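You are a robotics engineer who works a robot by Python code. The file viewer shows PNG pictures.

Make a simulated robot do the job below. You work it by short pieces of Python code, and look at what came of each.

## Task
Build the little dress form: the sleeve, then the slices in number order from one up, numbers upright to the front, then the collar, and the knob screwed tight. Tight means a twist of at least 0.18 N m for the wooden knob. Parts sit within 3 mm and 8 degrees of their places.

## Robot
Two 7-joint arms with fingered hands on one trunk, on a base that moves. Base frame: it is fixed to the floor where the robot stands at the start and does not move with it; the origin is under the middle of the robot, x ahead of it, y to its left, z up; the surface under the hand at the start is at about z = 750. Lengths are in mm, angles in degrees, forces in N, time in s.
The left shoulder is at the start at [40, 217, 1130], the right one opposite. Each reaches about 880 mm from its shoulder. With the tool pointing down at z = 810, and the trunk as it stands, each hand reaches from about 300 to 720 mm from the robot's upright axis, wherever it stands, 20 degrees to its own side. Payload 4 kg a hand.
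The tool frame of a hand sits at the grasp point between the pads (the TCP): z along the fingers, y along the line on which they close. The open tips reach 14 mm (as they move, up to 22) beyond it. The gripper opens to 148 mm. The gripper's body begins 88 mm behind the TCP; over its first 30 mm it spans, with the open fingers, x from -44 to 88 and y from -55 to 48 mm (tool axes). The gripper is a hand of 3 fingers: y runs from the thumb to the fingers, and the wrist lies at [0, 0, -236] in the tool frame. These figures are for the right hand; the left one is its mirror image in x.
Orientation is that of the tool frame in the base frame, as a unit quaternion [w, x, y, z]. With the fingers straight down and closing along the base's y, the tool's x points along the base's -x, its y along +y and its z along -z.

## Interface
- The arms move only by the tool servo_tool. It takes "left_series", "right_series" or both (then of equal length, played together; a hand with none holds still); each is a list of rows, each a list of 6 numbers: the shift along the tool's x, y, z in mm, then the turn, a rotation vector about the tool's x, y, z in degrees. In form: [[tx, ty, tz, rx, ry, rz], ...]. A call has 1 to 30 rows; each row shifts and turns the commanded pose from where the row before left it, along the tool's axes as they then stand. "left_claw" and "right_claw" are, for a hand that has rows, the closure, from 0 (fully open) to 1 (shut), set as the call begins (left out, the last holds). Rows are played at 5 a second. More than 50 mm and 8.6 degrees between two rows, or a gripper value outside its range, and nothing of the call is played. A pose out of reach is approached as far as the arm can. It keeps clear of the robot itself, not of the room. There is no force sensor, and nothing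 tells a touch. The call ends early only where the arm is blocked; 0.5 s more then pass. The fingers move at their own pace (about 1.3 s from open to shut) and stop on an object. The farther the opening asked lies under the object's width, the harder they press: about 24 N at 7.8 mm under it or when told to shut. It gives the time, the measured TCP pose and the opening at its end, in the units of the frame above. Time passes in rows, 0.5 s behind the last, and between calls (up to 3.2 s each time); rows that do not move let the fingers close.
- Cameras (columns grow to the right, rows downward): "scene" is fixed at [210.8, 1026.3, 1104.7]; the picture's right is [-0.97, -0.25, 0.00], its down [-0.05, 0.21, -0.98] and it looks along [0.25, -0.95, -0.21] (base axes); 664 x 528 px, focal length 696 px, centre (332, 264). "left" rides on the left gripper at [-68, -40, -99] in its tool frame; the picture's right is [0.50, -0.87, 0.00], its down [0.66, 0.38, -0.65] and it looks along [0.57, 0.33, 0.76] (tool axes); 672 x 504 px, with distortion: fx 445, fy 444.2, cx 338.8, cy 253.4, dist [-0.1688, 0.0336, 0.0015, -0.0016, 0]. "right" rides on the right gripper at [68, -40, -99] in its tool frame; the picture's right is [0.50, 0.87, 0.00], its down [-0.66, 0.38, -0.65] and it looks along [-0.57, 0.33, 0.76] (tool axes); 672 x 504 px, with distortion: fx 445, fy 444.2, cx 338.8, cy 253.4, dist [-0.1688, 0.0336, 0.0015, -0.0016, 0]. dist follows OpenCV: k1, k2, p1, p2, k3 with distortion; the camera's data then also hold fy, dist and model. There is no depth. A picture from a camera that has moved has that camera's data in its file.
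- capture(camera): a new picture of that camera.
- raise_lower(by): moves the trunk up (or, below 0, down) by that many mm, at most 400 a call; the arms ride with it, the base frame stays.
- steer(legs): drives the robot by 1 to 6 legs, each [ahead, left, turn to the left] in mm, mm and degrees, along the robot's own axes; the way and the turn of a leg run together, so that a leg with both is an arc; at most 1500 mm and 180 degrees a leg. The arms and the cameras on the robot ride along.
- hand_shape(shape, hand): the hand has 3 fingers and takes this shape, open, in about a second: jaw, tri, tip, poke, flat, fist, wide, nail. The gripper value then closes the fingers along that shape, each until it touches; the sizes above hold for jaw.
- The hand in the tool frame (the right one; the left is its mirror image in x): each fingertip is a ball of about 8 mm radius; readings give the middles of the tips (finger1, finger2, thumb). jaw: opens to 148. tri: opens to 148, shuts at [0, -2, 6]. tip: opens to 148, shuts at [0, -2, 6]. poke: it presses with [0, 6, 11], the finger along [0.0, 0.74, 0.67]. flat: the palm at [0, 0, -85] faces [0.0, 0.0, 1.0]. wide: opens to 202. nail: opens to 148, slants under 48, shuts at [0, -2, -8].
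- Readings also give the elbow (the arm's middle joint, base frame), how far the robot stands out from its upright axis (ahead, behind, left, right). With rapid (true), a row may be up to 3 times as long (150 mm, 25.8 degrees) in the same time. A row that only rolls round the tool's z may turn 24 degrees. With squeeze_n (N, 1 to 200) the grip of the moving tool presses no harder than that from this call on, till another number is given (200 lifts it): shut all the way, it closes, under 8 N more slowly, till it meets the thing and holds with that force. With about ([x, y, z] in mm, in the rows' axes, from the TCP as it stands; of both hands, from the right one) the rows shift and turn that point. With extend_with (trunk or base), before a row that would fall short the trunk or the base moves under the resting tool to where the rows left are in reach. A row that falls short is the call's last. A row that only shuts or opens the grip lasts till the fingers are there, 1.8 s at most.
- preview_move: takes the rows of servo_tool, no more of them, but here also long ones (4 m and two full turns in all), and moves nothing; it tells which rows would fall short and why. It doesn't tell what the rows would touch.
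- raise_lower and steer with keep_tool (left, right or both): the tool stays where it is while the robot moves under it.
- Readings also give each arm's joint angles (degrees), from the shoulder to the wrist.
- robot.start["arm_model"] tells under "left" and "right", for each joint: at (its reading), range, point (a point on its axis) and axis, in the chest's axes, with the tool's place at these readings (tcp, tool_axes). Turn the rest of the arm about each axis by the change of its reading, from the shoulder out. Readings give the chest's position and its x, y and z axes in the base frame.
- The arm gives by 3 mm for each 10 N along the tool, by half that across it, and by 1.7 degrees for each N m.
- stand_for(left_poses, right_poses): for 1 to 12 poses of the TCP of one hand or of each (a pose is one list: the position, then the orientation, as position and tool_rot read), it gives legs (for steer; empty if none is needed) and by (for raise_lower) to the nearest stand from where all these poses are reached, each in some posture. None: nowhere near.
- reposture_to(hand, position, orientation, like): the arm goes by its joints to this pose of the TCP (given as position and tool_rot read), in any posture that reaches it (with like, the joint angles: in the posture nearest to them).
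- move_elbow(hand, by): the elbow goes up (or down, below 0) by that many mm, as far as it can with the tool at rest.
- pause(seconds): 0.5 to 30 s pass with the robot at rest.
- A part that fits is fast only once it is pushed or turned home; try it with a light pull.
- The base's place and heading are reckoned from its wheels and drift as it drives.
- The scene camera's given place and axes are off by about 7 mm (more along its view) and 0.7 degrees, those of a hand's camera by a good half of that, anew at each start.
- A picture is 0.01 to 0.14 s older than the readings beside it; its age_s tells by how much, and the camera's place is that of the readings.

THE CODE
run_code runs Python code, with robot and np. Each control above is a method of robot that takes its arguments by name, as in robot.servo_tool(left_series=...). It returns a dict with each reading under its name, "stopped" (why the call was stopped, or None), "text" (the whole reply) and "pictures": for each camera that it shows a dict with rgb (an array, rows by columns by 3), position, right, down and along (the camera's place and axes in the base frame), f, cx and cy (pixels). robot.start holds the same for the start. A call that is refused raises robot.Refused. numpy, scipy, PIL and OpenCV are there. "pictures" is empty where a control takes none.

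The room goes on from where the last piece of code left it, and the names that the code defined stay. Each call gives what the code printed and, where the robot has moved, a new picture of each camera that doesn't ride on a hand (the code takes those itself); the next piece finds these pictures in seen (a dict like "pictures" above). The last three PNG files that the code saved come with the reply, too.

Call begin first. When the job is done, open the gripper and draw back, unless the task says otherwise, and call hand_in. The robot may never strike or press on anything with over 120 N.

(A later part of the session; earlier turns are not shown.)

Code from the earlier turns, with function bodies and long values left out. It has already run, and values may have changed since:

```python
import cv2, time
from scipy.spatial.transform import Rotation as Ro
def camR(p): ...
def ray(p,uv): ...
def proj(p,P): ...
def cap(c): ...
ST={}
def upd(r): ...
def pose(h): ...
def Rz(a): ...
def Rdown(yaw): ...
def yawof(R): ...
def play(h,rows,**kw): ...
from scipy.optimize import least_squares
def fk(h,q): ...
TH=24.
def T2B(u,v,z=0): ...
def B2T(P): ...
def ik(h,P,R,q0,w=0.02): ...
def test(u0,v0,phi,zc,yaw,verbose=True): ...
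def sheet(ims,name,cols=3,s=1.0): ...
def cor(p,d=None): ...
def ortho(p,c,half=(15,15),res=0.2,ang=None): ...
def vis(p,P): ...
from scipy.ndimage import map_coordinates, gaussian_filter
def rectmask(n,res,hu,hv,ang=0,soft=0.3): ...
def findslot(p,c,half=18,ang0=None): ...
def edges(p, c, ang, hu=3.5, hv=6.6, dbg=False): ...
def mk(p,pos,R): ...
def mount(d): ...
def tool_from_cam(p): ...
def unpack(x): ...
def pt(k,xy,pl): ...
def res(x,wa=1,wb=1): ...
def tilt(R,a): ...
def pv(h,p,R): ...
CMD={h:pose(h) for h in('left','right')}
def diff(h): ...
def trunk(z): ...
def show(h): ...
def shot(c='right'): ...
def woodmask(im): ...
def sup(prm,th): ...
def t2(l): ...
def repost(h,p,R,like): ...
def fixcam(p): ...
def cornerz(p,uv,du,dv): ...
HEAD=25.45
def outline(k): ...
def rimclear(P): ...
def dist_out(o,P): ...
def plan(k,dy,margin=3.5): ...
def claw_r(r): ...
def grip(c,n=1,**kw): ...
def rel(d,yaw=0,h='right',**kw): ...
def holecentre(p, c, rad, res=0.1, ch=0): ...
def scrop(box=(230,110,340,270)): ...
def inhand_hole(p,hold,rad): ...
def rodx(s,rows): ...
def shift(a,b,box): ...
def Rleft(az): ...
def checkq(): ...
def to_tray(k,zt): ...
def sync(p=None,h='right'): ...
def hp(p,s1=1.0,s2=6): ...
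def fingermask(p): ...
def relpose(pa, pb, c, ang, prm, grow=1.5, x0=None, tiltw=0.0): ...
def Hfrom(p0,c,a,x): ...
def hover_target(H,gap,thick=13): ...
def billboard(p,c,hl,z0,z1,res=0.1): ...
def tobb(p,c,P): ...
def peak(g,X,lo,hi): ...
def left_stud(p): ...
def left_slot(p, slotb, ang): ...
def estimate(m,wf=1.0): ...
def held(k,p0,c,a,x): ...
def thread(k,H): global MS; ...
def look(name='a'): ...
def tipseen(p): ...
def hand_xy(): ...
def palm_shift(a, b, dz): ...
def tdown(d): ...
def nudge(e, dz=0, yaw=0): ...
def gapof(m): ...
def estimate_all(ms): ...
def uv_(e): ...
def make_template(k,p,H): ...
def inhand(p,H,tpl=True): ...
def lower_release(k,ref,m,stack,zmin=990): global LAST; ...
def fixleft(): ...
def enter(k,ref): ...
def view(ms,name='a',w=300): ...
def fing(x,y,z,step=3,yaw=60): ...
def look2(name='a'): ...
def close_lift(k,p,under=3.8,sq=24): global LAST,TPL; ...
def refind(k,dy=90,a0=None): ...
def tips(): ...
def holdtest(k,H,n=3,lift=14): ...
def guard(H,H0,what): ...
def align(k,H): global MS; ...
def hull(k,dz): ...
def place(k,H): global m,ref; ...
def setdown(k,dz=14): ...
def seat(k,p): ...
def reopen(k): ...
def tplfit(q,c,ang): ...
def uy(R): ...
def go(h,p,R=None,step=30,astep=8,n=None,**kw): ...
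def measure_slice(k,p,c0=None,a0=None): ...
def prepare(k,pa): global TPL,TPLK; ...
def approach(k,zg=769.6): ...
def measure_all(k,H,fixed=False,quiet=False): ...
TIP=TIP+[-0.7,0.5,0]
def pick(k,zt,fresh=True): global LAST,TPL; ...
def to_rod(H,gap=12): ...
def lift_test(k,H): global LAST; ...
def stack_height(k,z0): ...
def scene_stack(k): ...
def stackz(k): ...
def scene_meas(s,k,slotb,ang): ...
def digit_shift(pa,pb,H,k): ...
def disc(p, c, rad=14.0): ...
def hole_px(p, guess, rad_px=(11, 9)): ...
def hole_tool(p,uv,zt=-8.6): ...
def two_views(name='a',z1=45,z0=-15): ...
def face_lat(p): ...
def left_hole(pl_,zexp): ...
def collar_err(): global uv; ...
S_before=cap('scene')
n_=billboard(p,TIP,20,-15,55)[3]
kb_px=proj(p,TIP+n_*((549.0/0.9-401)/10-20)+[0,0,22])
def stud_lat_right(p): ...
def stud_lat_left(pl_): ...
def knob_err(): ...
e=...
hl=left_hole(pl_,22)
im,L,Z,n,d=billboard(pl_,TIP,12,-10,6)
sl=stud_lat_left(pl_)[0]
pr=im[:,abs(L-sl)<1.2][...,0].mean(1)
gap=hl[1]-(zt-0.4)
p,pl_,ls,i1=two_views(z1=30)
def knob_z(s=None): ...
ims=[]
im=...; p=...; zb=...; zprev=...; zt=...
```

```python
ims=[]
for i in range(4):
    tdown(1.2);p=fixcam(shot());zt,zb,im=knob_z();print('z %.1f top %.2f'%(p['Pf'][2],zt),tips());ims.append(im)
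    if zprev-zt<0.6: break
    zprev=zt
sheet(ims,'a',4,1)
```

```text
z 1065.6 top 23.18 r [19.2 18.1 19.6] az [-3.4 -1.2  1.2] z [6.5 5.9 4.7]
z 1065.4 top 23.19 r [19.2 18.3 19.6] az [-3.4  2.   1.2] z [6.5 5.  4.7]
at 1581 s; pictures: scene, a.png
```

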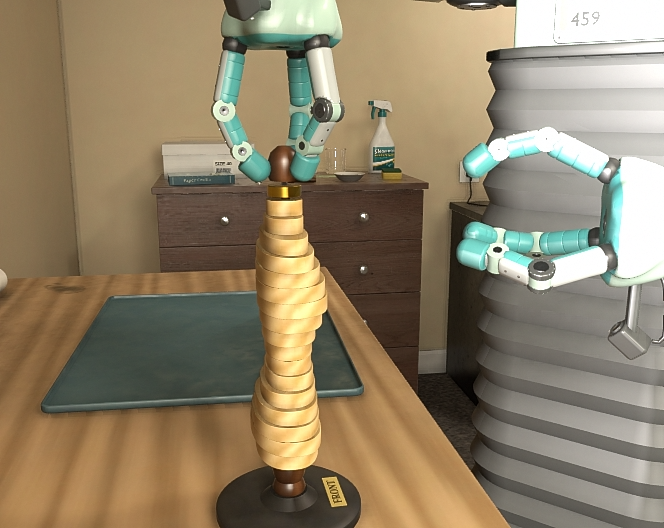

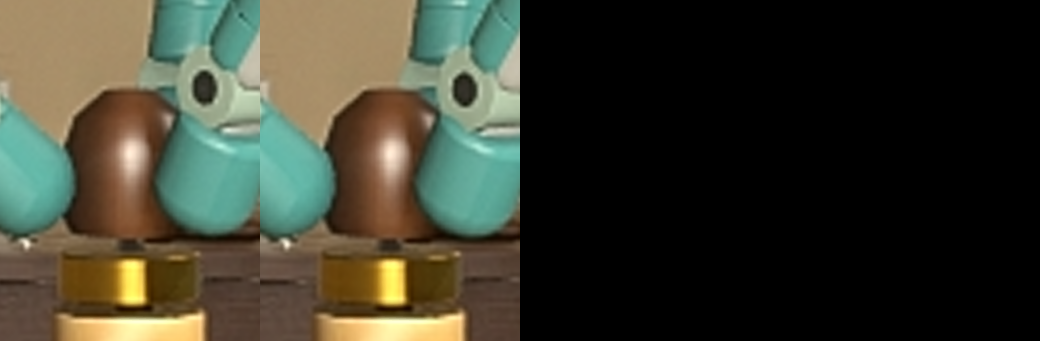

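```python
def stand_pose(s):
    c=np.r_[TIP[:2]+[-4,0],762.];A=ortho(S_before,c+T2B(-43,0),(20,42),0.25).astype(np.float32)[...,0];B=ortho(s,c+T2B(-43,0),(20,42),0.25).astype(np.float32)[...,0]
    w=np.eye(2,3,dtype=np.float32);cc,w=cv2.findTransformECC(A,B,w,cv2.MOTION_EUCLIDEAN,(3,100,1e-6),None,5);ctr=np.array([168,80,1.]);d=w@ctr-ctr[:2]
    return 'label du %.1f dv %.1f rot %.1f'%(-d[1]*0.25,-d[0]*0.25,-np.degrees(np.arctan2(w[1,0],w[0,0])))
def turn(deg,feed=0.0,step=10,**kw):
    n=int(np.ceil(abs(deg)/step));rows=[[0,0,feed/n,0,0,deg/n]]*n;r=play('right',rows,**kw);sync();return r
print(stand_pose(cap('scene')))
ims=[]
for d in (115,115):
    turn(d,0.3);p=fixcam(shot());s=cap('scene');zt,zb,im=knob_z(s);ims.append(im);print('yaw %.0f'%uy(p['Rf']),p['Pf']-TIP,'top %.2f'%zt,tips(),stand_pose(s))
show('right');sheet(ims,'a',2,1)
```

```text
label du -0.0 dv -0.0 rot 0.0
yaw 125 [ 0.83 -0.15  9.31] top 22.90 r [18.3 18.2 18.4] az [-1.9  0.3  0.6] z [5.9 4.7 6. ] label du -0.0 dv -0.0 rot -0.0
yaw 11 [1.74 0.59 8.24] top 24.61 r [18.6 18.3 18.9] az [-3.4  1.2  2.4] z [7.  6.  6.2] label du -0.0 dv -0.0 rot -0.0
right T [ 550.   269.7 1064.8] yaw 10.6 dif [ 0.   -0.1   0.1   0.    0.    0.11] gap 22.3 q [  81   22  -72   76 -148  128  154] chest z 1299.7
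at 1588 s; pictures: scene, a.png
```

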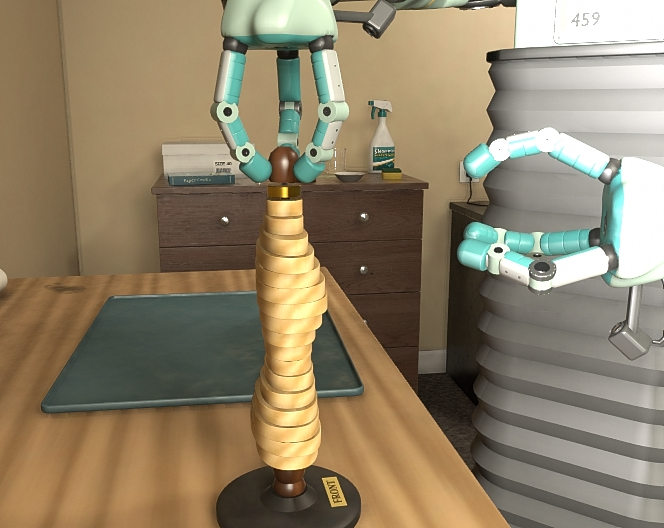

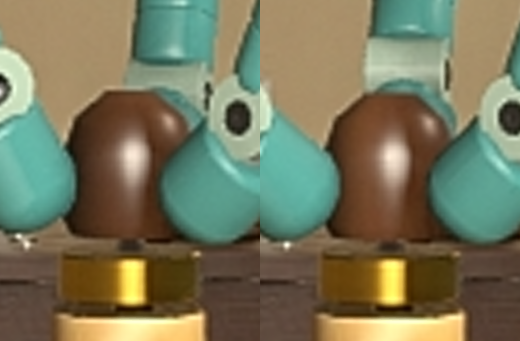

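```python
def knob_top():
    s=cap('scene');im,L,Z,n,d=billboard(s,TIP,32,-30,38);Lr=L+6.2;Zr=Z+2.9
    dk=im[...,1]+0.6*im[...,2];pr=dk[:,abs(Lr+0.5)<2.5].mean(1);g=np.gradient(gaussian_filter(pr,2.5));zt,st=peak(-g,Zr,15,25)
    return zt,im.clip(0,255).astype(np.uint8)[::2,::2][:,:260],s
def left_crop(pl_):
    im,L,Z,n,d=billboard(pl_,TIP,26,-30,38,0.2);return (255*(im.clip(0,255)/255)**0.7).astype(np.uint8)[:,:260]
def rewind(zoff):
    grip(claw_r(28));p=fixcam(shot());sync(p);y=uy(p['Rf']);out=[]
    turn(-(180-y),step=20);p=fixcam(shot());zt,im,s=knob_top();out+=[im,left_crop(cap('left'))];print('  open: top %.2f'%zt,stand_pose(s))
    turn(-(325-180),step=20);p=fixcam(shot());sync(p);go('right',np.r_[TIP[:2]+[0.9,0.4],TIP[2]+zoff],Rdown(325),step=3)
    p=fixcam(shot());print('  regrip at',p['Pf']-TIP,ST['right_joint angles'][6]);sync(p);return zt,out
def stroke(sq,parts=(105,105,105),feed=1.0):
    grip(1.0,squeeze_n=sq);grip(1.0,n=3);print('  gripped',tips())
    for d in parts:
        turn(d,feed*d/360);p=fixcam(shot());s=cap('scene');print('  yaw %.0f'%uy(p['Rf']),(p['Pf']-TIP).round(1),tips(),stand_pose(s))
zt,o1=rewind(8.6);stroke(8)
zt,o2=rewind(7.8);sheet(o1+o2,'a',4,1)
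```

```text
open: top 22.52 label du -0.0 dv -0.0 rot -0.0
  regrip at [0.65 0.51 8.48] -142.9
  gripped r [18.7 20.3 17.8] az [ 1.9 -0.2  0. ] z [6.2 6.7 5.8]
  yaw 220 [1.2 0.4 8. ] r [18.7 18.3 17.8] az [1.9 1.6 0. ] z [6.2 5.1 5.8] label du -0.0 dv -0.0 rot -0.0
  yaw 115 [0.7 0.2 7.4] r [18.7 19.1 17.8] az [1.9 2.2 0. ] z [6.2 7.1 5.8] label du -0.0 dv -0.0 rot -0.0
  yaw 10 [ 0.2 -0.8  7.7] r [18.6 19.5 16.9] az [ 0.3  0.5 -1.4] z [5.7 5.3 5.1] label du -0.1 dv -0.0 rot -0.1
  open: top 21.94 label du -0.1 dv -0.0 rot -0.0
  regrip at [ 0.25 -0.21  8.4 ] -142.7
at 1617 s; pictures: scene, a.png
```

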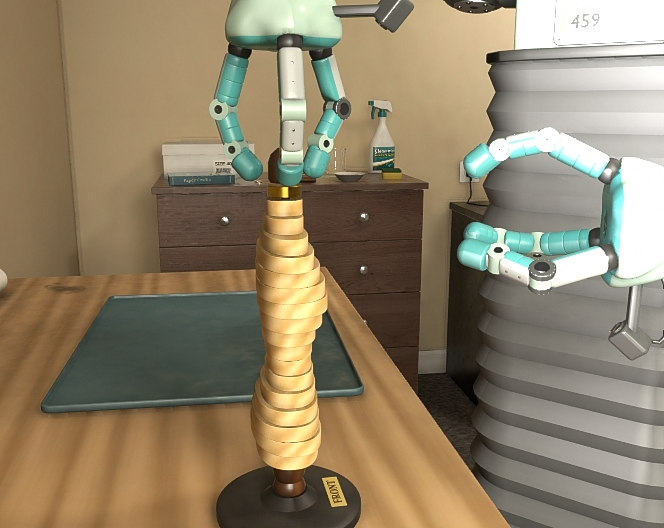

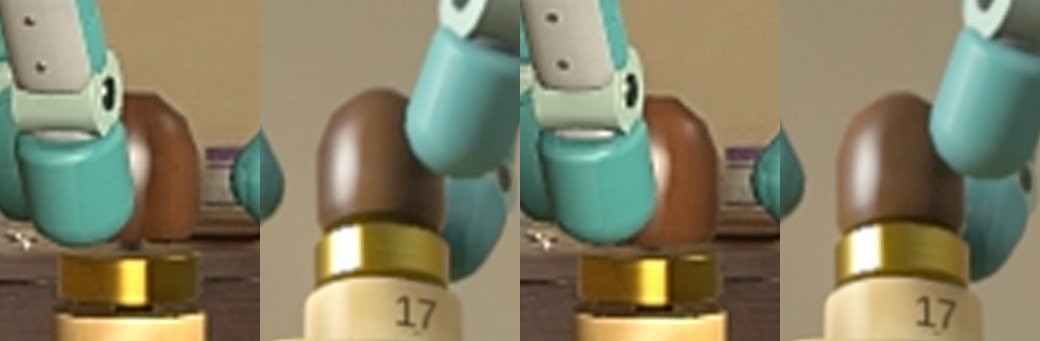

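```python
def rewind(zoff):
    grip(claw_r(28));p=fixcam(shot());sync(p);y=uy(p['Rf']);out=[]
    turn(-(240-y),step=20);p=fixcam(shot());zt,im,s=knob_top();out+=[im,left_crop(cap('left'))];print('  open: top %.2f'%zt,stand_pose(s))
    turn(-(325-240),step=20);p=fixcam(shot());sync(p);go('right',np.r_[TIP[:2]+[0.9,0.3],TIP[2]+zoff],Rdown(325),step=3)
    p=fixcam(shot());print('  regrip at',p['Pf']-TIP);sync(p);return zt,out
stroke(8);zt,o1=rewind(7.4);stroke(8);zt,o2=rewind(7.0);sheet(o1+o2,'a',4,1)
```

```text
gripped r [19.4 17.9 18.6] az [-2.  -1.3 -0.3] z [6.4 5.6 4.4]
  yaw 220 [ 0.5 -0.2  8.3] r [19.4 19.4 18.9] az [-2.  -1.3  1.2] z [6.4 6.4 5.1] label du -0.1 dv -0.0 rot -0.0
  yaw 115 [ 0.7 -0.7  7.2] r [18.7 18.1 18.3] az [ 0.8 -0.3  0.9] z [5.9 6.1 5.7] label du -0.1 dv -0.0 rot -0.1
  yaw 10 [1.1 0.2 7.6] r [19.4 18.6 18.8] az [ 1.7 -4.5 -1.2] z [6.3 6.6 5.3] label du -0.1 dv -0.0 rot -0.1
  open: top 20.74 label du -0.1 dv -0.0 rot -0.1
  regrip at [0.94 0.68 7.76]
  gripped r [19.5 18.6 18.6] az [ 0.5  0.4 -0.3] z [5.9 5.8 5.1]
  yaw 220 [ 0.6 -0.5  9.6] r [19.5 18.6 18.6] az [ 0.5  0.4 -0.3] z [5.9 5.8 5.1] label du -0.1 dv -0.0 rot -0.1
  yaw 115 [1.  0.3 7.6] r [18.8 17.7 18.9] az [-1.   4.9  1.2] z [6.6 4.8 5.4] label du -0.1 dv -0.0 rot -0.1
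  yaw 10 [ 0.9 -0.5  7.1] r [18.8 18.5 17.5] az [-1.   0.1  1.6] z [6.6 5.8 5.8] label du -0.1 dv -0.0 rot -0.1
  open: top 19.85 label du -0.1 dv -0.0 rot -0.1
  regrip at [1.35 0.9  8.68]
at 1658 s; pictures: scene, a.png
```

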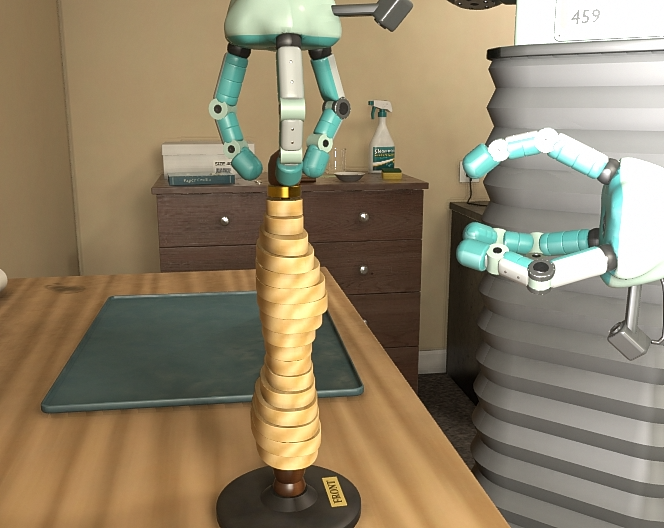

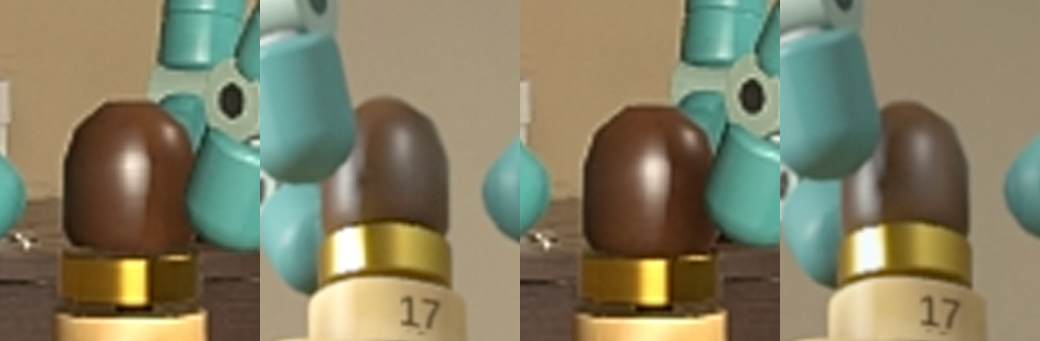

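```python
def azm():
    t=np.array(ST['right_fingertips']);return (np.degrees(np.arctan2(t[:,1],t[:,0]))-[30,150,-90])
def tight_stroke(sq,n,d,feed=0.0,stop_rot=1.5):
    grip(1.0,squeeze_n=sq);grip(1.0,n=4);p=fixcam(shot());y0=uy(p['Rf']);print('  gripped',tips(),ST['right_finger_gap']);PS_=[p];r0=float(stand_pose(cap('scene')).split()[-1])
    for i in range(n):
        turn(d,feed*d/360,step=6);p=fixcam(shot());PS_.append(p);sp=stand_pose(cap('scene'))
        print('  turned %.1f lag %.2f'%((i+1)*d,uy(p['Rf'])-(y0-(i+1)*d)),'az',azm().round(1),'mean %.1f'%azm().mean(),'gap',ST['right_finger_gap'],sp)
        if abs(float(sp.split()[-1])-r0)>stop_rot: print('stand turns');break
    return PS_
PS_=tight_stroke(8,9,35,1.0)
sheet([(255*(q['rgb'][165:305,270:410]/255.)**0.55).astype(np.uint8) for q in PS_[-8:]],'a',8,1.4)
```

```text
gripped r [19.2 18.6 17.8] az [-0.6  0.7 -0.6] z [5.8 5.5 5.4] 22.0
  turned 35.0 lag 0.44 az [-0.6  0.7 -0.6] mean -0.2 gap 23.2 label du -0.1 dv -0.0 rot -0.1
  turned 70.0 lag 0.15 az [-0.6  0.7 -0.6] mean -0.2 gap 23.1 label du -0.1 dv -0.0 rot -0.1
  turned 105.0 lag 0.36 az [-0.6  0.7 -0.3] mean -0.1 gap 22.2 label du -0.1 dv -0.0 rot -0.1
  turned 140.0 lag 0.52 az [-0.6  3.6 -0.3] mean 0.9 gap 22.1 label du -0.1 dv -0.0 rot -0.1
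  turned 175.0 lag 0.40 az [ 1.   7.8 -0.3] mean 2.8 gap 21.1 label du -0.1 dv -0.0 rot -0.1
  turned 210.0 lag 0.68 az [-5.1 -0.4 -0.3] mean -1.9 gap 22.2 label du -0.1 dv -0.0 rot -0.1
  turned 245.0 lag 0.24 az [-3.9 -0.4 -0.3] mean -1.5 gap 22.1 label du -0.1 dv -0.0 rot -0.1
  turned 280.0 lag 0.61 az [-4.8  5.1  1.3] mean 0.5 gap 21.1 label du -0.2 dv -0.0 rot -0.1
  turned 315.0 lag 0.95 az [ 2.8 -3.8  0.6] mean -0.1 gap 21.3 label du -0.6 dv 0.3 rot -0.5
at 1682 s; pictures: scene, a.png
```

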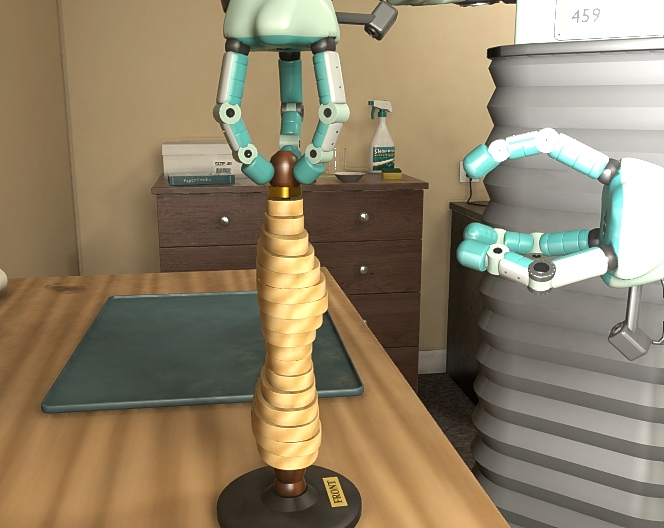

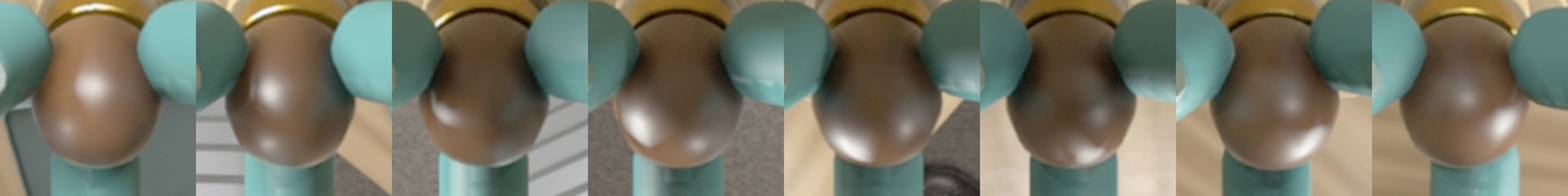

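```python
def cam_motion(pa,pb):
    A=cv2.cvtColor(pa['rgb'],cv2.COLOR_RGB2GRAY);B=cv2.cvtColor(pb['rgb'],cv2.COLOR_RGB2GRAY)
    m=np.zeros(A.shape,np.uint8);m[5:150,5:667]=255;m[5:170,255:440]=0;m[330:500,170:285]=255;m[330:500,395:500]=255
    m[fingermask(pa)|fingermask(pb)]=0
    # direct fit on the table plane and the far background: turn of the camera, and a small shift
    ys,xs=np.where(m>0);i=np.arange(0,len(xs),3);uv=np.c_[xs[i],ys[i]].astype(float);v=ray(pa,uv);o=pa['position']
    t=np.where(v[:,2]<-0.05,(750-o[2])/np.minimum(v[:,2],-0.05),3000);P=o+v*t[:,None];T_=P@Rz(TH);on=(T_[:,0]>362)&(T_[:,1]<780)&(T_[:,0]<1050)
    t=np.where(on,t,np.minimum((0-o[2])/np.minimum(v[:,2],-0.05),1500));P=o+v*t[:,None]
    ha,hb=hp(pa,1.2,8),hp(pb,1.2,8);a=map_coordinates(ha,uv.T[::-1],order=1);c=pa['Pf']
    def f(x):
        Rr=Ro.from_rotvec(x[:3],degrees=True).as_matrix();q=mk(pa,c+Rr@(o-c)+x[3:],Rr@camR(pa));u=proj(q,P);return np.r_[map_coordinates(hb,u.T[::-1],order=1,mode='nearest')-a,0.02*x[3:]]
    s_=least_squares(f,np.zeros(6),jac=lambda x:np.array([(f(x+e*0.02)-f(x-e*0.02))/0.04 for e in np.eye(6)]).T,loss='cauchy',f_scale=0.02,max_nfev=40);return s_.x
pa=fixcam(shot());sa=cap('scene');grip(claw_r(28));pb=fixcam(shot());sb=cap('scene')
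print('turn xyz, shift',cam_motion(pa,pb),'readings',yawof(pb['Rf'])-yawof(pa['Rf']),pb['Pf']-pa['Pf'],stand_pose(sb))
sync(pb);turn(-230,step=20);zt,im,s=knob_top();print('top',zt);pl_=cap('left');pk=fixcam(shot())
sheet([im,left_crop(pl_),cv2.resize(pa['rgb'],(454,341)),cv2.resize(pb['rgb'],(454,341))],'a',4,0.85)
```

```text
turn xyz, shift [ 0.06 -0.06 -0.19  1.33 -1.05  0.51] readings -0.22121085102752325 [ 1.46 -0.4   0.69] label du -0.6 dv 0.3 rot -0.5
top 19.419161914229143
at 1688 s; pictures: scene, a.png
```

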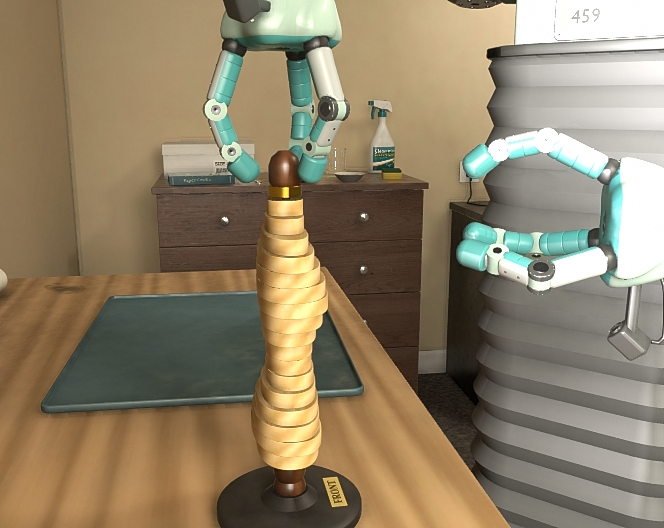

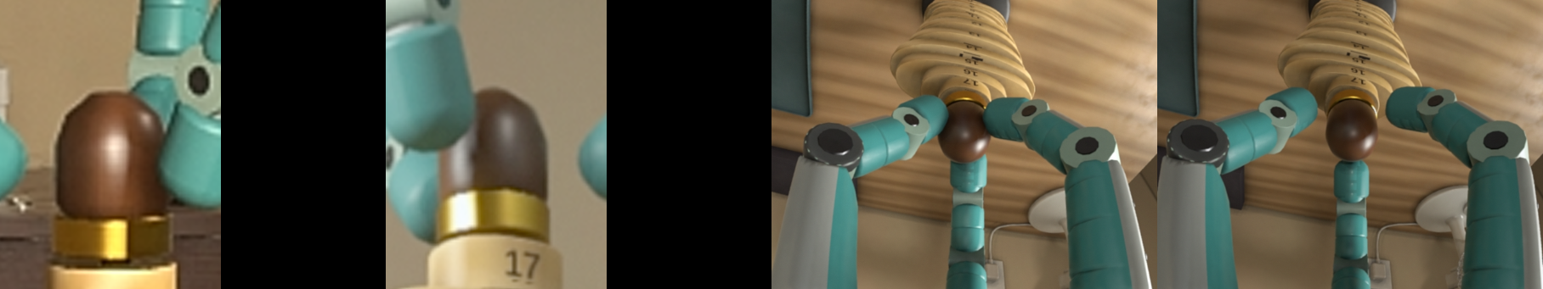

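```python
sync(pk);go('right',np.r_[TIP[:2]+[0.2,0.1],TIP[2]+7.5],Rdown(200),step=3);p=fixcam(shot());print(p['Pf']-TIP);sync(p)
grip(1.0,squeeze_n=8);PS_=tight_stroke(20,5,10,0.0)
pa=fixcam(shot());grip(claw_r(28));pb=fixcam(shot());sb=cap('scene')
print('turn xyz, shift',cam_motion(pa,pb),'readings',yawof(pb['Rf'])-yawof(pa['Rf']),pb['Pf']-pa['Pf'],stand_pose(sb))
sheet([(255*(q['rgb'][165:305,270:410]/255.)**0.55).astype(np.uint8) for q in PS_],'a',6,1.6)
```

```text
[-0.73 -0.44  6.83]
  gripped r [19.7 16.9 17.3] az [-1.2 -3.7  0. ] z [6.4 4.4 5.1] 21.8
  turned 10.0 lag 0.15 az [-9.  -6.8  1. ] mean -4.9 gap 21.6 label du -0.6 dv 0.3 rot -0.5
  turned 20.0 lag -0.02 az [-9.   5.  -0.7] mean -1.6 gap 21.6 label du -0.8 dv 1.3 rot -2.2
stand turns
turn xyz, shift [ 0.03  0.12 -0.18 -0.07 -1.32 -0.37] readings 359.7783359015775 [-1.15 -0.72  0.66] label du -2.1 dv 3.2 rot -5.0
at 1699 s; pictures: scene, a.png
```

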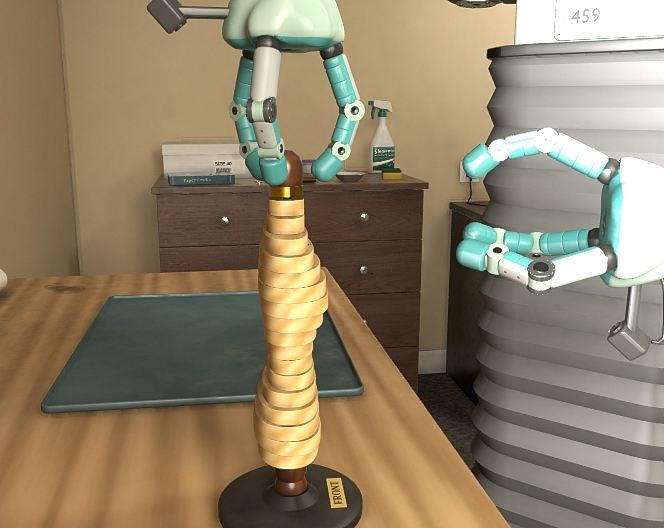

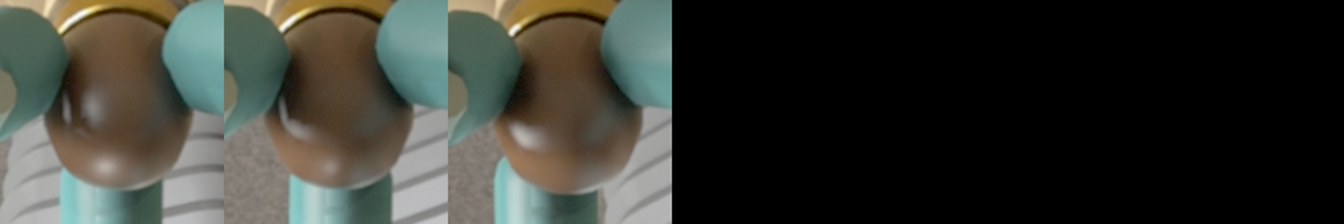

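```python
sync(pb);rel([0,0,45],step=10)
AX=TIP+[-1.9,-1.4,0];HEAD2=HEAD-5.0
a_=Rz(HEAD2)[:,0];tl=np.radians(38);zt_=np.cos(tl)*a_-[0,0,np.sin(tl)];yt_=-np.sin(tl)*a_-[0,0,np.cos(tl)];RP=np.array([np.cross(yt_,zt_),yt_,zt_]).T
PP=np.r_[(AX-53*a_)[:2],778.];CMD['left']=pose('left')
W1=PP-70*a_+[0,0,150];W2=PP-50*a_+[0,0,45]
print(pv('left',W1,RP));print(pv('left',PP-[0,0,8],RP))
```

```text
every row is in reach
left fingertips at the last pose, as now bent (base frame): [[255.0, 455.0, 909.0], [277.0, 394.0, 909.0], [299.0, 437.0, 954.0]]
every row is in reach
left fingertips at the last pose, as now bent (base frame): [[320.0, 480.0, 751.0], [343.0, 419.0, 751.0], [365.0, 461.0, 796.0]]
at 1701 s; pictures: scene
```

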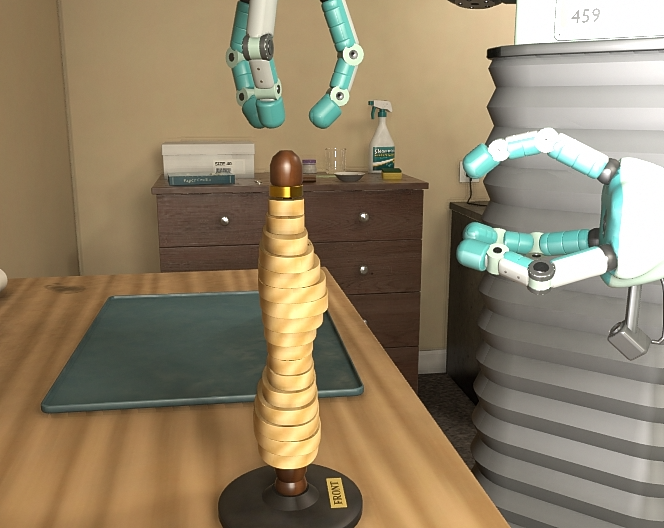

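```python
go('left',CMD['left'][0]-[35,10,0],step=15,left_claw=1.0)
go('left',W1,RP,step=15);p1=shot('left');show('left');sync(h='left')
go('left',W2,RP,step=15);shot('left');sync(h='left')
go('left',PP+[0,0,12],RP,step=8);p2=shot('left');show('left');print(pose('left')[0]-PP,ST['left_fingertips'],ST['left_elbow']);show('right')
s=cap('scene');sheet([p1['rgb'],p2['rgb'],cv2.resize(s['rgb'][378:528,230:430],(672,504),interpolation=cv2.INTER_CUBIC)],'a',3,0.78)
```

```text
left T [423.8 278.7 928.6] yaw 110.3 dif [ 0.24  1.15  0.6  -0.15  0.13 -0.32] gap 0.0 q [  76   25 -118  111   16  -48  -82] chest z 1301.5
left T [492.9 274.2 788.8] yaw 110.9 dif [-0.34  0.7  -1.2  -0.43  0.27  0.04] gap 0.0 q [  60   10 -115   74   -1  -28  -82] chest z 1301.5
[-0.34  0.7  10.8 ] [[-4.9, 2.2, 6.5], [6.3, 2.6, 4.6], [-0.3, -5.2, 5.9]] [-62.5, 391.5, 1106.1]
right T [ 549.6  269.7 1107.9] yaw 179.9 dif [ 2.58  0.11 -0.81  0.17 -0.01 -0.09] gap 41.0 q [  99   24  -97   76 -115  107   -3] chest z 1301.5
at 1713 s; pictures: scene, a.png
```

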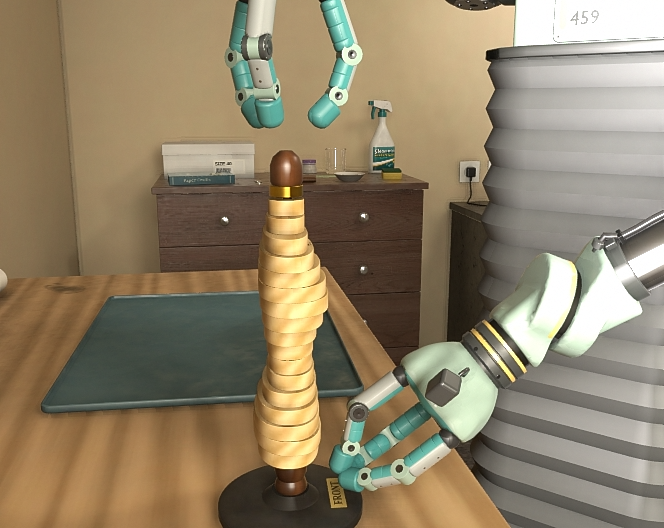

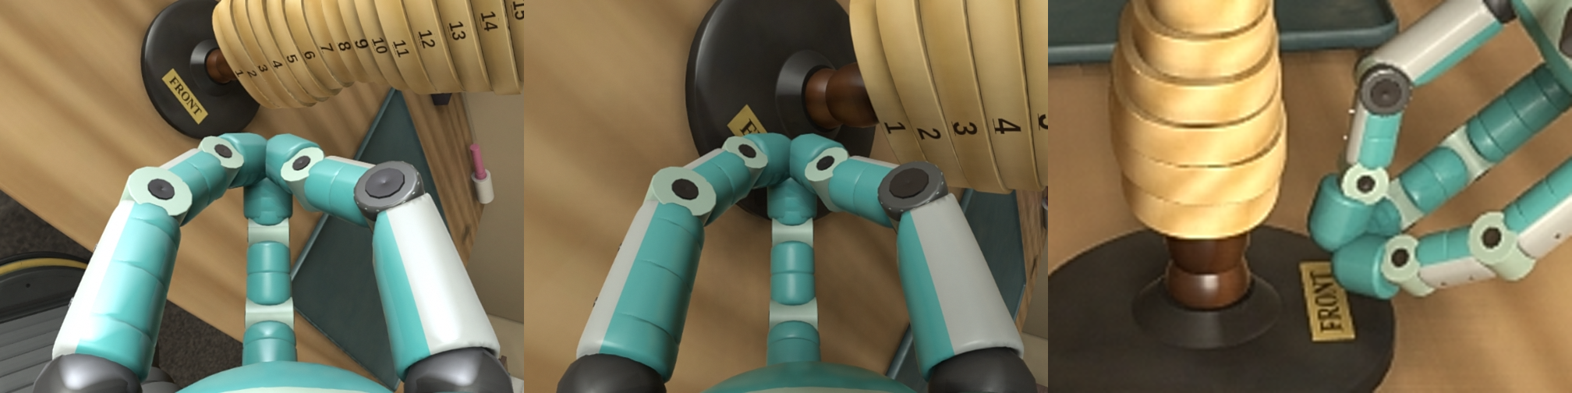

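```python
tl=np.radians(43);zt_=np.cos(tl)*a_-[0,0,np.sin(tl)];yt_=-np.sin(tl)*a_-[0,0,np.cos(tl)];RP=np.array([np.cross(yt_,zt_),yt_,zt_]).T
PP=np.r_[(AX-48*a_)[:2],778.];sync(h='left');go('left',PP+[0,0,9],RP,step=3,astep=2,left_claw=1.0,squeeze_n=30)
p=shot('left');z0=0.5*(p['P'][2]+p['position'][2]-(p['R']@[-68,-40,-99])[2]);CMD['left']=(np.r_[p['P'][:2],z0],RP);zc=z0
for i in range(10):
    rel([0,0,-2],h='left',n=2);p=shot('left');zc-=2;z=0.5*(p['P'][2]+p['position'][2]-(p['R']@[-68,-40,-99])[2]);t=np.array(ST['left_fingertips'])
    print('asked %.1f is %.1f short %.1f'%(zc,z,z-zc),'xy',(p['P']-PP)[:2].round(1),'tips y',t[:,1],'z',t[:,2])
    if z-zc>4.0 or t[:2,1].mean()<-2: break
s=cap('scene');sheet([p['rgb'],cv2.resize(s['rgb'][378:528,230:430],(672,504),interpolation=cv2.INTER_CUBIC)],'a',2,0.78)
```

```text
asked 785.5 is 785.5 short -0.0 xy [-0.5 -0.1] tips y [ 2.2  2.6 -5.2] z [6.5 4.6 5.9]
asked 783.5 is 783.4 short -0.2 xy [0.3 0.4] tips y [ 2.2  2.6 -5.2] z [6.5 4.6 5.9]
asked 781.5 is 780.7 short -0.8 xy [0.1 0.2] tips y [ 2.2  2.6 -5.2] z [6.5 4.6 5.9]
asked 779.5 is 779.5 short -0.0 xy [-0.8 -0.7] tips y [ 2.2  2.6 -5.2] z [6.5 4.6 5.9]
asked 777.5 is 777.7 short 0.2 xy [-1.5 -1.9] tips y [ 2.2  3.5 -5.2] z [6.5 4.9 5.9]
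asked 775.5 is 777.4 short 1.8 xy [-1.4 -1.6] tips y [ 2.2  3.4 -7. ] z [6.5 4.9 6.1]
asked 773.5 is 777.1 short 3.5 xy [-1.8 -0.2] tips y [ 3.   3.4 -7. ] z [6.6 4.9 6.1]
asked 771.5 is 775.9 short 4.3 xy [-0.9  0.8] tips y [ 2.5  2.  -7. ] z [5.5 4.8 6.1]
at 1725 s; pictures: scene, a.png
```

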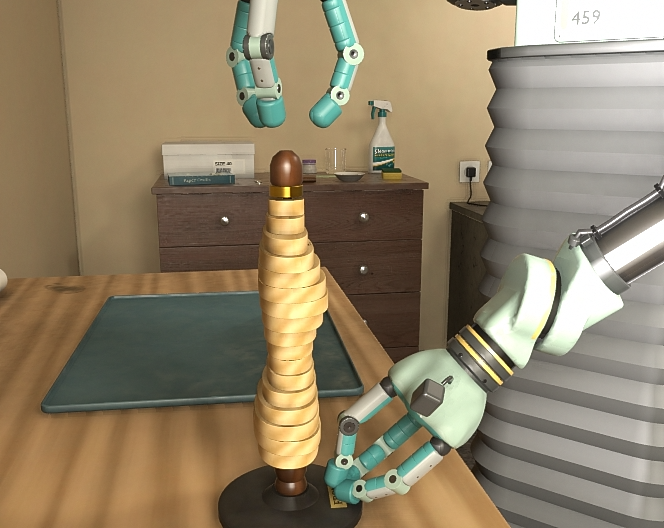

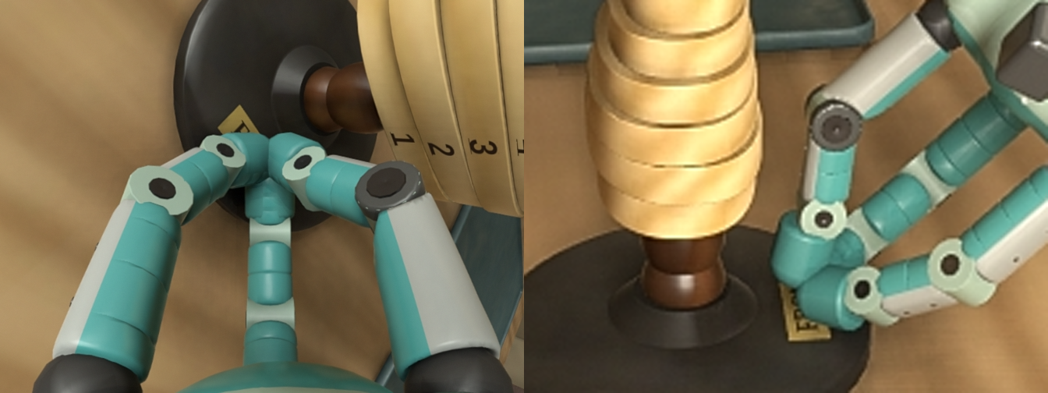

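```python
rel([0,0,-1.5],h='left',n=2);Lref=shot('left');Sref=cap('scene')
def stand_move():
    s=cap('scene');l=cap('left');a=shift(Sref,s,(258,405,320,470));b=shift(Lref,l,(455,100,660,200));return 'torso px %s left px %s'%(a.round(1),b.round(1)),np.abs(a).max()
def tight2(sq,n,d,yaw0):
    p=fixcam(shot());sync(p);go('right',np.r_[AX[:2]+[0.3,0.2],TIP[2]+30],Rdown(yaw0),step=10)
    for z in (12,7.5):
        p=fixcam(shot());sync(p);go('right',np.r_[AX[:2]+[0.3,0.2],TIP[2]+z],Rdown(yaw0),step=5)
    p=fixcam(shot());print('at',p['Pf']-AX,stand_move()[0]);sync(p)
    grip(1.0,squeeze_n=8);grip(1.0,n=4,squeeze_n=sq);p=fixcam(shot());y0=uy(p['Rf']);print('  gripped',tips(),stand_move()[0]);PS_=[p]
    for i in range(n):
        turn(d,0,step=4);p=fixcam(shot());PS_.append(p);sm,mv=stand_move()
        print('  turned %.0f lag %.2f'%((i+1)*d,uy(p['Rf'])-(y0-(i+1)*d)),tips(),sm)
        if mv>2.5: print('stand moves');break
    pa=p;grip(claw_r(28));pb=fixcam(shot())
    print('spring',cam_motion(pa,pb),'readings %.2f'%(uy(pb['Rf'])-uy(pa['Rf'])),stand_move()[0]);return PS_
PS_=tight2(20,6,12,200)
sheet([(255*(q['rgb'][165:305,270:410]/255.)**0.55).astype(np.uint8) for q in PS_],'a',7,1.6)
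```

```text
at [0.22 0.52 8.71] torso px [-0.1  0. ] left px [-0.1  0. ]
  gripped r [19.6 17.  16.8] az [ 0.4 -2.8  0.7] z [5.  4.7 4.4] torso px [-0.2  0. ] left px [-0.1 -0. ]
  turned 12 lag 0.16 r [19.8 15.2 16.8] az [-4.6 -6.2  0.7] z [5.5 4.2 4.4] torso px [-0.3 -0.1] left px [0.7 0.2]
  turned 24 lag 0.40 r [19.5 15.8 17.7] az [-4.5  1.3 -0.3] z [4.9 4.6 5. ] torso px [-0.4 -0.2] left px [0.8 0.5]
  turned 36 lag 0.52 r [19.5 15.8 17.7] az [-4.5  1.3 -0.3] z [4.9 4.6 5. ] torso px [-0.5 -0.2] left px [0.9 0.5]
STOPPED: stopped in row 3 (left hand): the arm was blocked; the commanded pose is now the measured one
t: 1742.8
left_position: [344.1, 449.4, 775.1]
left_tool_rot: [-0.329, 0.753, -0.523, 0.226]
left_finger_gap: 0.0
left_shape: jaw
left_fingertips: [[-4.1, 1.3, 5.1], [5.6, 0.2, 5.4], [-0.2, -7.0, 6.1]]
left_joint angles: [62.7, 6.2, -121.1, 69.8, 7.1, -26.6, -83.2]
left_elbow: [-28.7, 387.9, 1121.5]
right_position: [391.9, 470.3, 1064.2]
right_tool_rot: [-0.001, 0.974, -0.225, 0.001]
right_finger_gap: 20.4
right_shape: jaw
right_fingertips: [[13.7, 9.2, 4.1], [-15.8, -0.1, 4.7], [0.0, -13.6, 3.9]]
right_joint angles: [93.0, 23.9, -95.4, 77.1, -119.7, 104.6, 25.0]
right_elbow: [509.5, 213.4, 1318.4]
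right joints allow a turn about the tool's z of: [170.0, -200.0]
trunk travel left (down, up): [-472.0, 34.0]
robot x, y, heading: [52.8, -27.2, 69.1]
stands out: [646.0, 276.0, 309.0, 409.0]
chest position: [58.8, -20.6, 1302.1]
chest axes: [[0.359, 0.9333, -0.0052], [-0.9333, 0.359, 0.0005], [0.0023, 0.0047, 1.0]]
stopped in row 3 (left hand): the arm was blocked; the commanded pose is now the measured one
  turned 48 lag 2.01 r [16.3 15.8 13.6] az [   1.7 -329.6    0. ] z [5.6 4.7 3.9] torso px [-0.9 -0.7] left px [ 0.2 -3.4]
  turned 60 lag 1.84 r [18.6 14.7 13.6] az [-8.8 20.6  0. ] z [4.5 4.3 3.9] torso px [-1.1 -0.9] left px [-6.  -1.2]
  turned 72 lag 2.29 r [17.9 14.6 12.2] az [-10.    5.7  -0.9] z [5.2 4.1 4.1] torso px [-1.8 -1.7] left px [-8.2 -0.4]
spring [ 0.27  0.06 -0.48 -1.92 -1.03 -1.17] readings -0.49 torso px [-1.9 -1.6] left px [-7.3  0.5]
at 1750 s; pictures: scene, a.png
```

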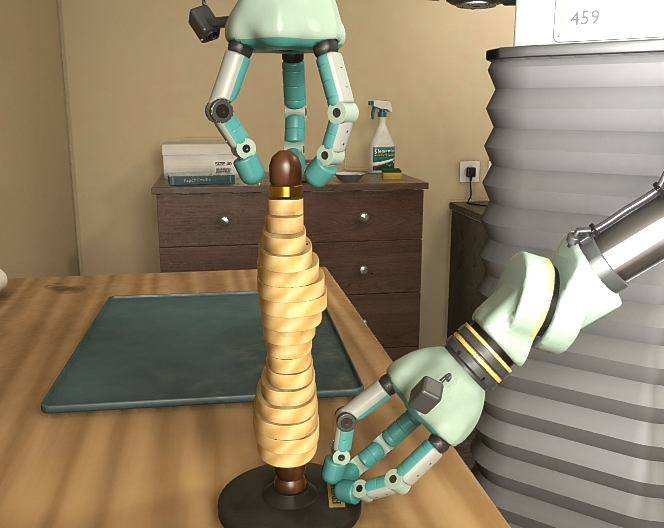

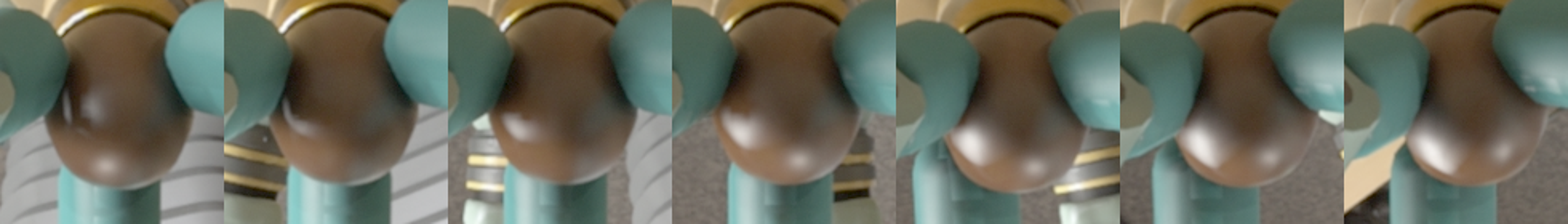

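```python
CMD['left']=pose('left');rel([0,0,8],h='left',n=2);go('left',CMD['left'][0]-45*a_+[0,0,25],RP,step=8)
s=cap('scene');print(stand_pose(s));S_mid=s
sync();rel([0,0,45],step=10);grip(claw_r(16))
for i in range(2):
    turn(12,0,step=4);turn(12,0,step=4);pa=fixcam(shot());grip(claw_r(28));pb=fixcam(shot());print('control spring',cam_motion(pa,pb),'%.2f'%(uy(pb['Rf'])-uy(pa['Rf'])));grip(claw_r(16))
grip(claw_r(28));p=fixcam(shot());print(uy(p['Rf']))
sheet([ortho(S_before,np.r_[TIP[:2]+[-4,0],762.],(75,75),0.3),ortho(s,np.r_[TIP[:2]+[-4,0],762.],(75,75),0.3),cv2.resize(p['rgb'][0:300,190:490],(501,501))],'a',3,0.9)
```

```text
label du -1.8 dv 3.0 rot -7.2
control spring [ 0.02 -0.01  0.04 -0.06  0.01  0.11] 0.01
control spring [ 0.01 -0.    0.02  0.07  0.02  0.12] 0.04
82.03210660727859
at 1768 s; pictures: scene, a.png
```

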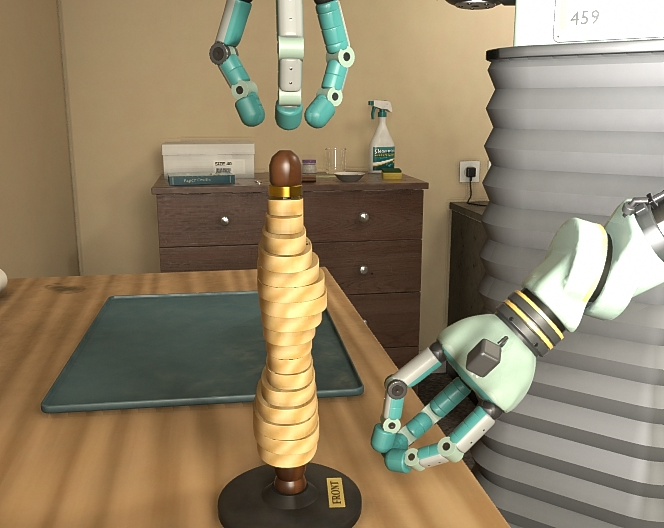

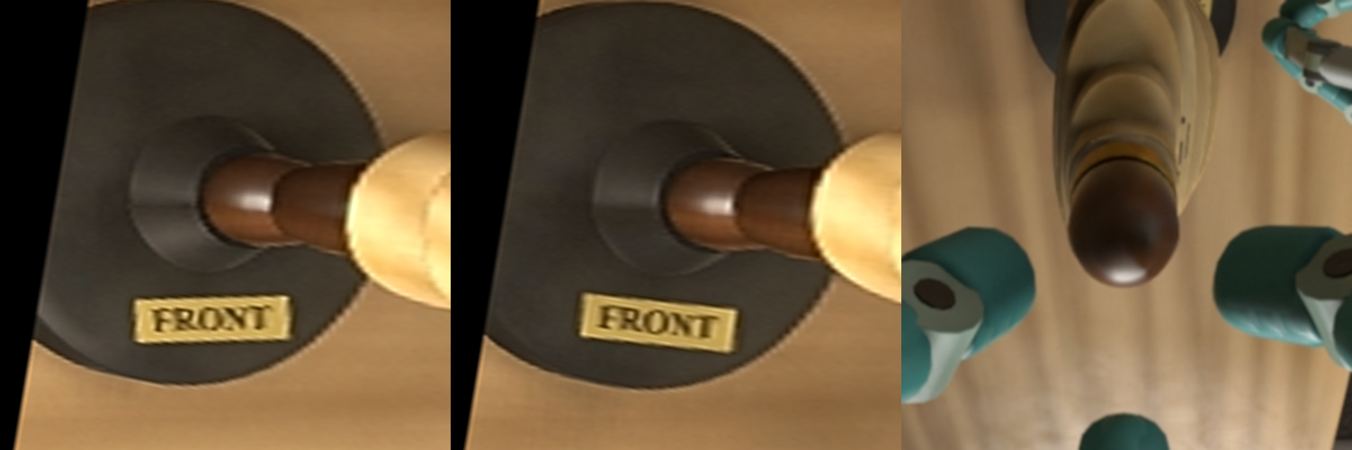

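```python
def knob_lat(p):
    im,L,Z,n,d=billboard(p,AX,26,-10,30);pr=im[(Z>2)&(Z<7)].mean(0);g=np.gradient(gaussian_filter(pr[:,1],3))
    t=np.interp(L-13.1,L,-g)+np.interp(L+13.1,L,g);l0=L[np.argmax(t*(abs(L)<10))];a,_=peak(-g,L,l0-14.5,l0-11.5);c,_=peak(g,L,l0+11.5,l0+14.5);return (a+c)/2,c-a,n
ob=[]
for yw in (82,140,200):
    p=fixcam(shot());sync(p);go('right',np.r_[AX[:2],1108],Rdown(yw),step=10);p=fixcam(shot());ob.append(knob_lat(p));print(ob[-1])
d=np.linalg.lstsq(np.array([o[2][:2] for o in ob]),np.array([o[0] for o in ob]),rcond=None)[0];print(d,B2T(np.r_[AX[:2]+d,0]-np.r_[TIP[:2],0]))
AX=AX+np.r_[d,0];HEAD2=HEAD-7.2;a_=Rz(HEAD2)[:,0]
zt_=np.cos(tl)*a_-[0,0,np.sin(tl)];yt_=-np.sin(tl)*a_-[0,0,np.cos(tl)];RP=np.array([np.cross(yt_,zt_),yt_,zt_]).T
PP=np.r_[(AX-48*a_)[:2],778.];shot('left');sync(h='left');go('left',PP-12*a_+[0,0,16],RP,step=8);shot('left');sync(h='left');go('left',PP+[0,0,5],RP,step=3,left_claw=1.0,squeeze_n=30)
def lz(p): return 0.5*(p['P'][2]+p['position'][2]-(p['R']@[-68,-40,-99])[2])
p=shot('left');zc=lz(p);CMD['left']=(np.r_[p['P'][:2],zc],RP)
for i in range(10):
    rel([0,0,-1.5],h='left',n=2);p=shot('left');zc-=1.5;z=lz(p);print('asked %.1f is %.1f short %.1f'%(zc,z,z-zc))
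    if z-zc>3.4: break
```

```text
(np.float64(1.5409843707829411), np.float64(25.817819108546274), array([0.93, 0.36, 0.  ]))
(np.float64(-8.798793438776052), np.float64(26.216781392666903), array([0.17, 0.99, 0.  ]))
(np.float64(1.1688257647081999), np.float64(24.375527130696398), array([-0.77,  0.64,  0.  ]))
[-0.61 -4.86] [-4.84 -4.69  0.  ]
asked 780.7 is 779.8 short -0.9
asked 779.2 is 779.8 short 0.6
asked 777.7 is 779.0 short 1.2
asked 776.2 is 777.2 short 1.0
asked 774.7 is 776.7 short 2.0
asked 773.2 is 776.8 short 3.5
at 1786 s; pictures: scene
```

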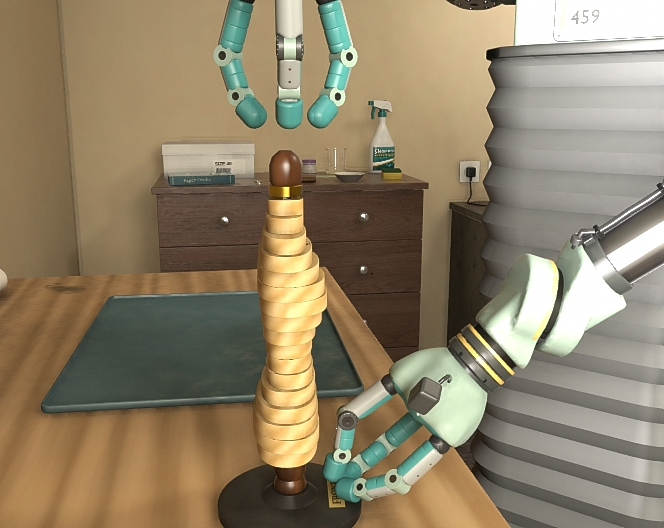

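```python
print(AX, TIP, PP, a_)
from PIL import Image
ps=cap('scene'); pr=shot('right'); pl=shot('left')
Image.fromarray(ps['rgb']).save('s.png'); Image.fromarray(pr['rgb']).save('r.png'); Image.fromarray(pl['rgb']).save('l.png')
print(pose('right'), pose('left'))
```

```text
[ 388.19  463.96 1056.79] [ 390.7   470.22 1056.79] [342.6  448.93 778.  ] [0.95 0.31 0.  ]
(array([ 388.2,  468.9, 1107.2]), array([[ 0.94,  0.34,  0.  ],
       [ 0.34, -0.94, -0.  ],
       [ 0.  ,  0.  , -1.  ]])) (array([344.4, 446.6, 777.3]), array([[ 0.32, -0.64,  0.7 ],
       [-0.95, -0.21,  0.23],
       [-0.  , -0.74, -0.68]]))
at 1788 s; pictures: scene, s.png, r.png, l.png
```

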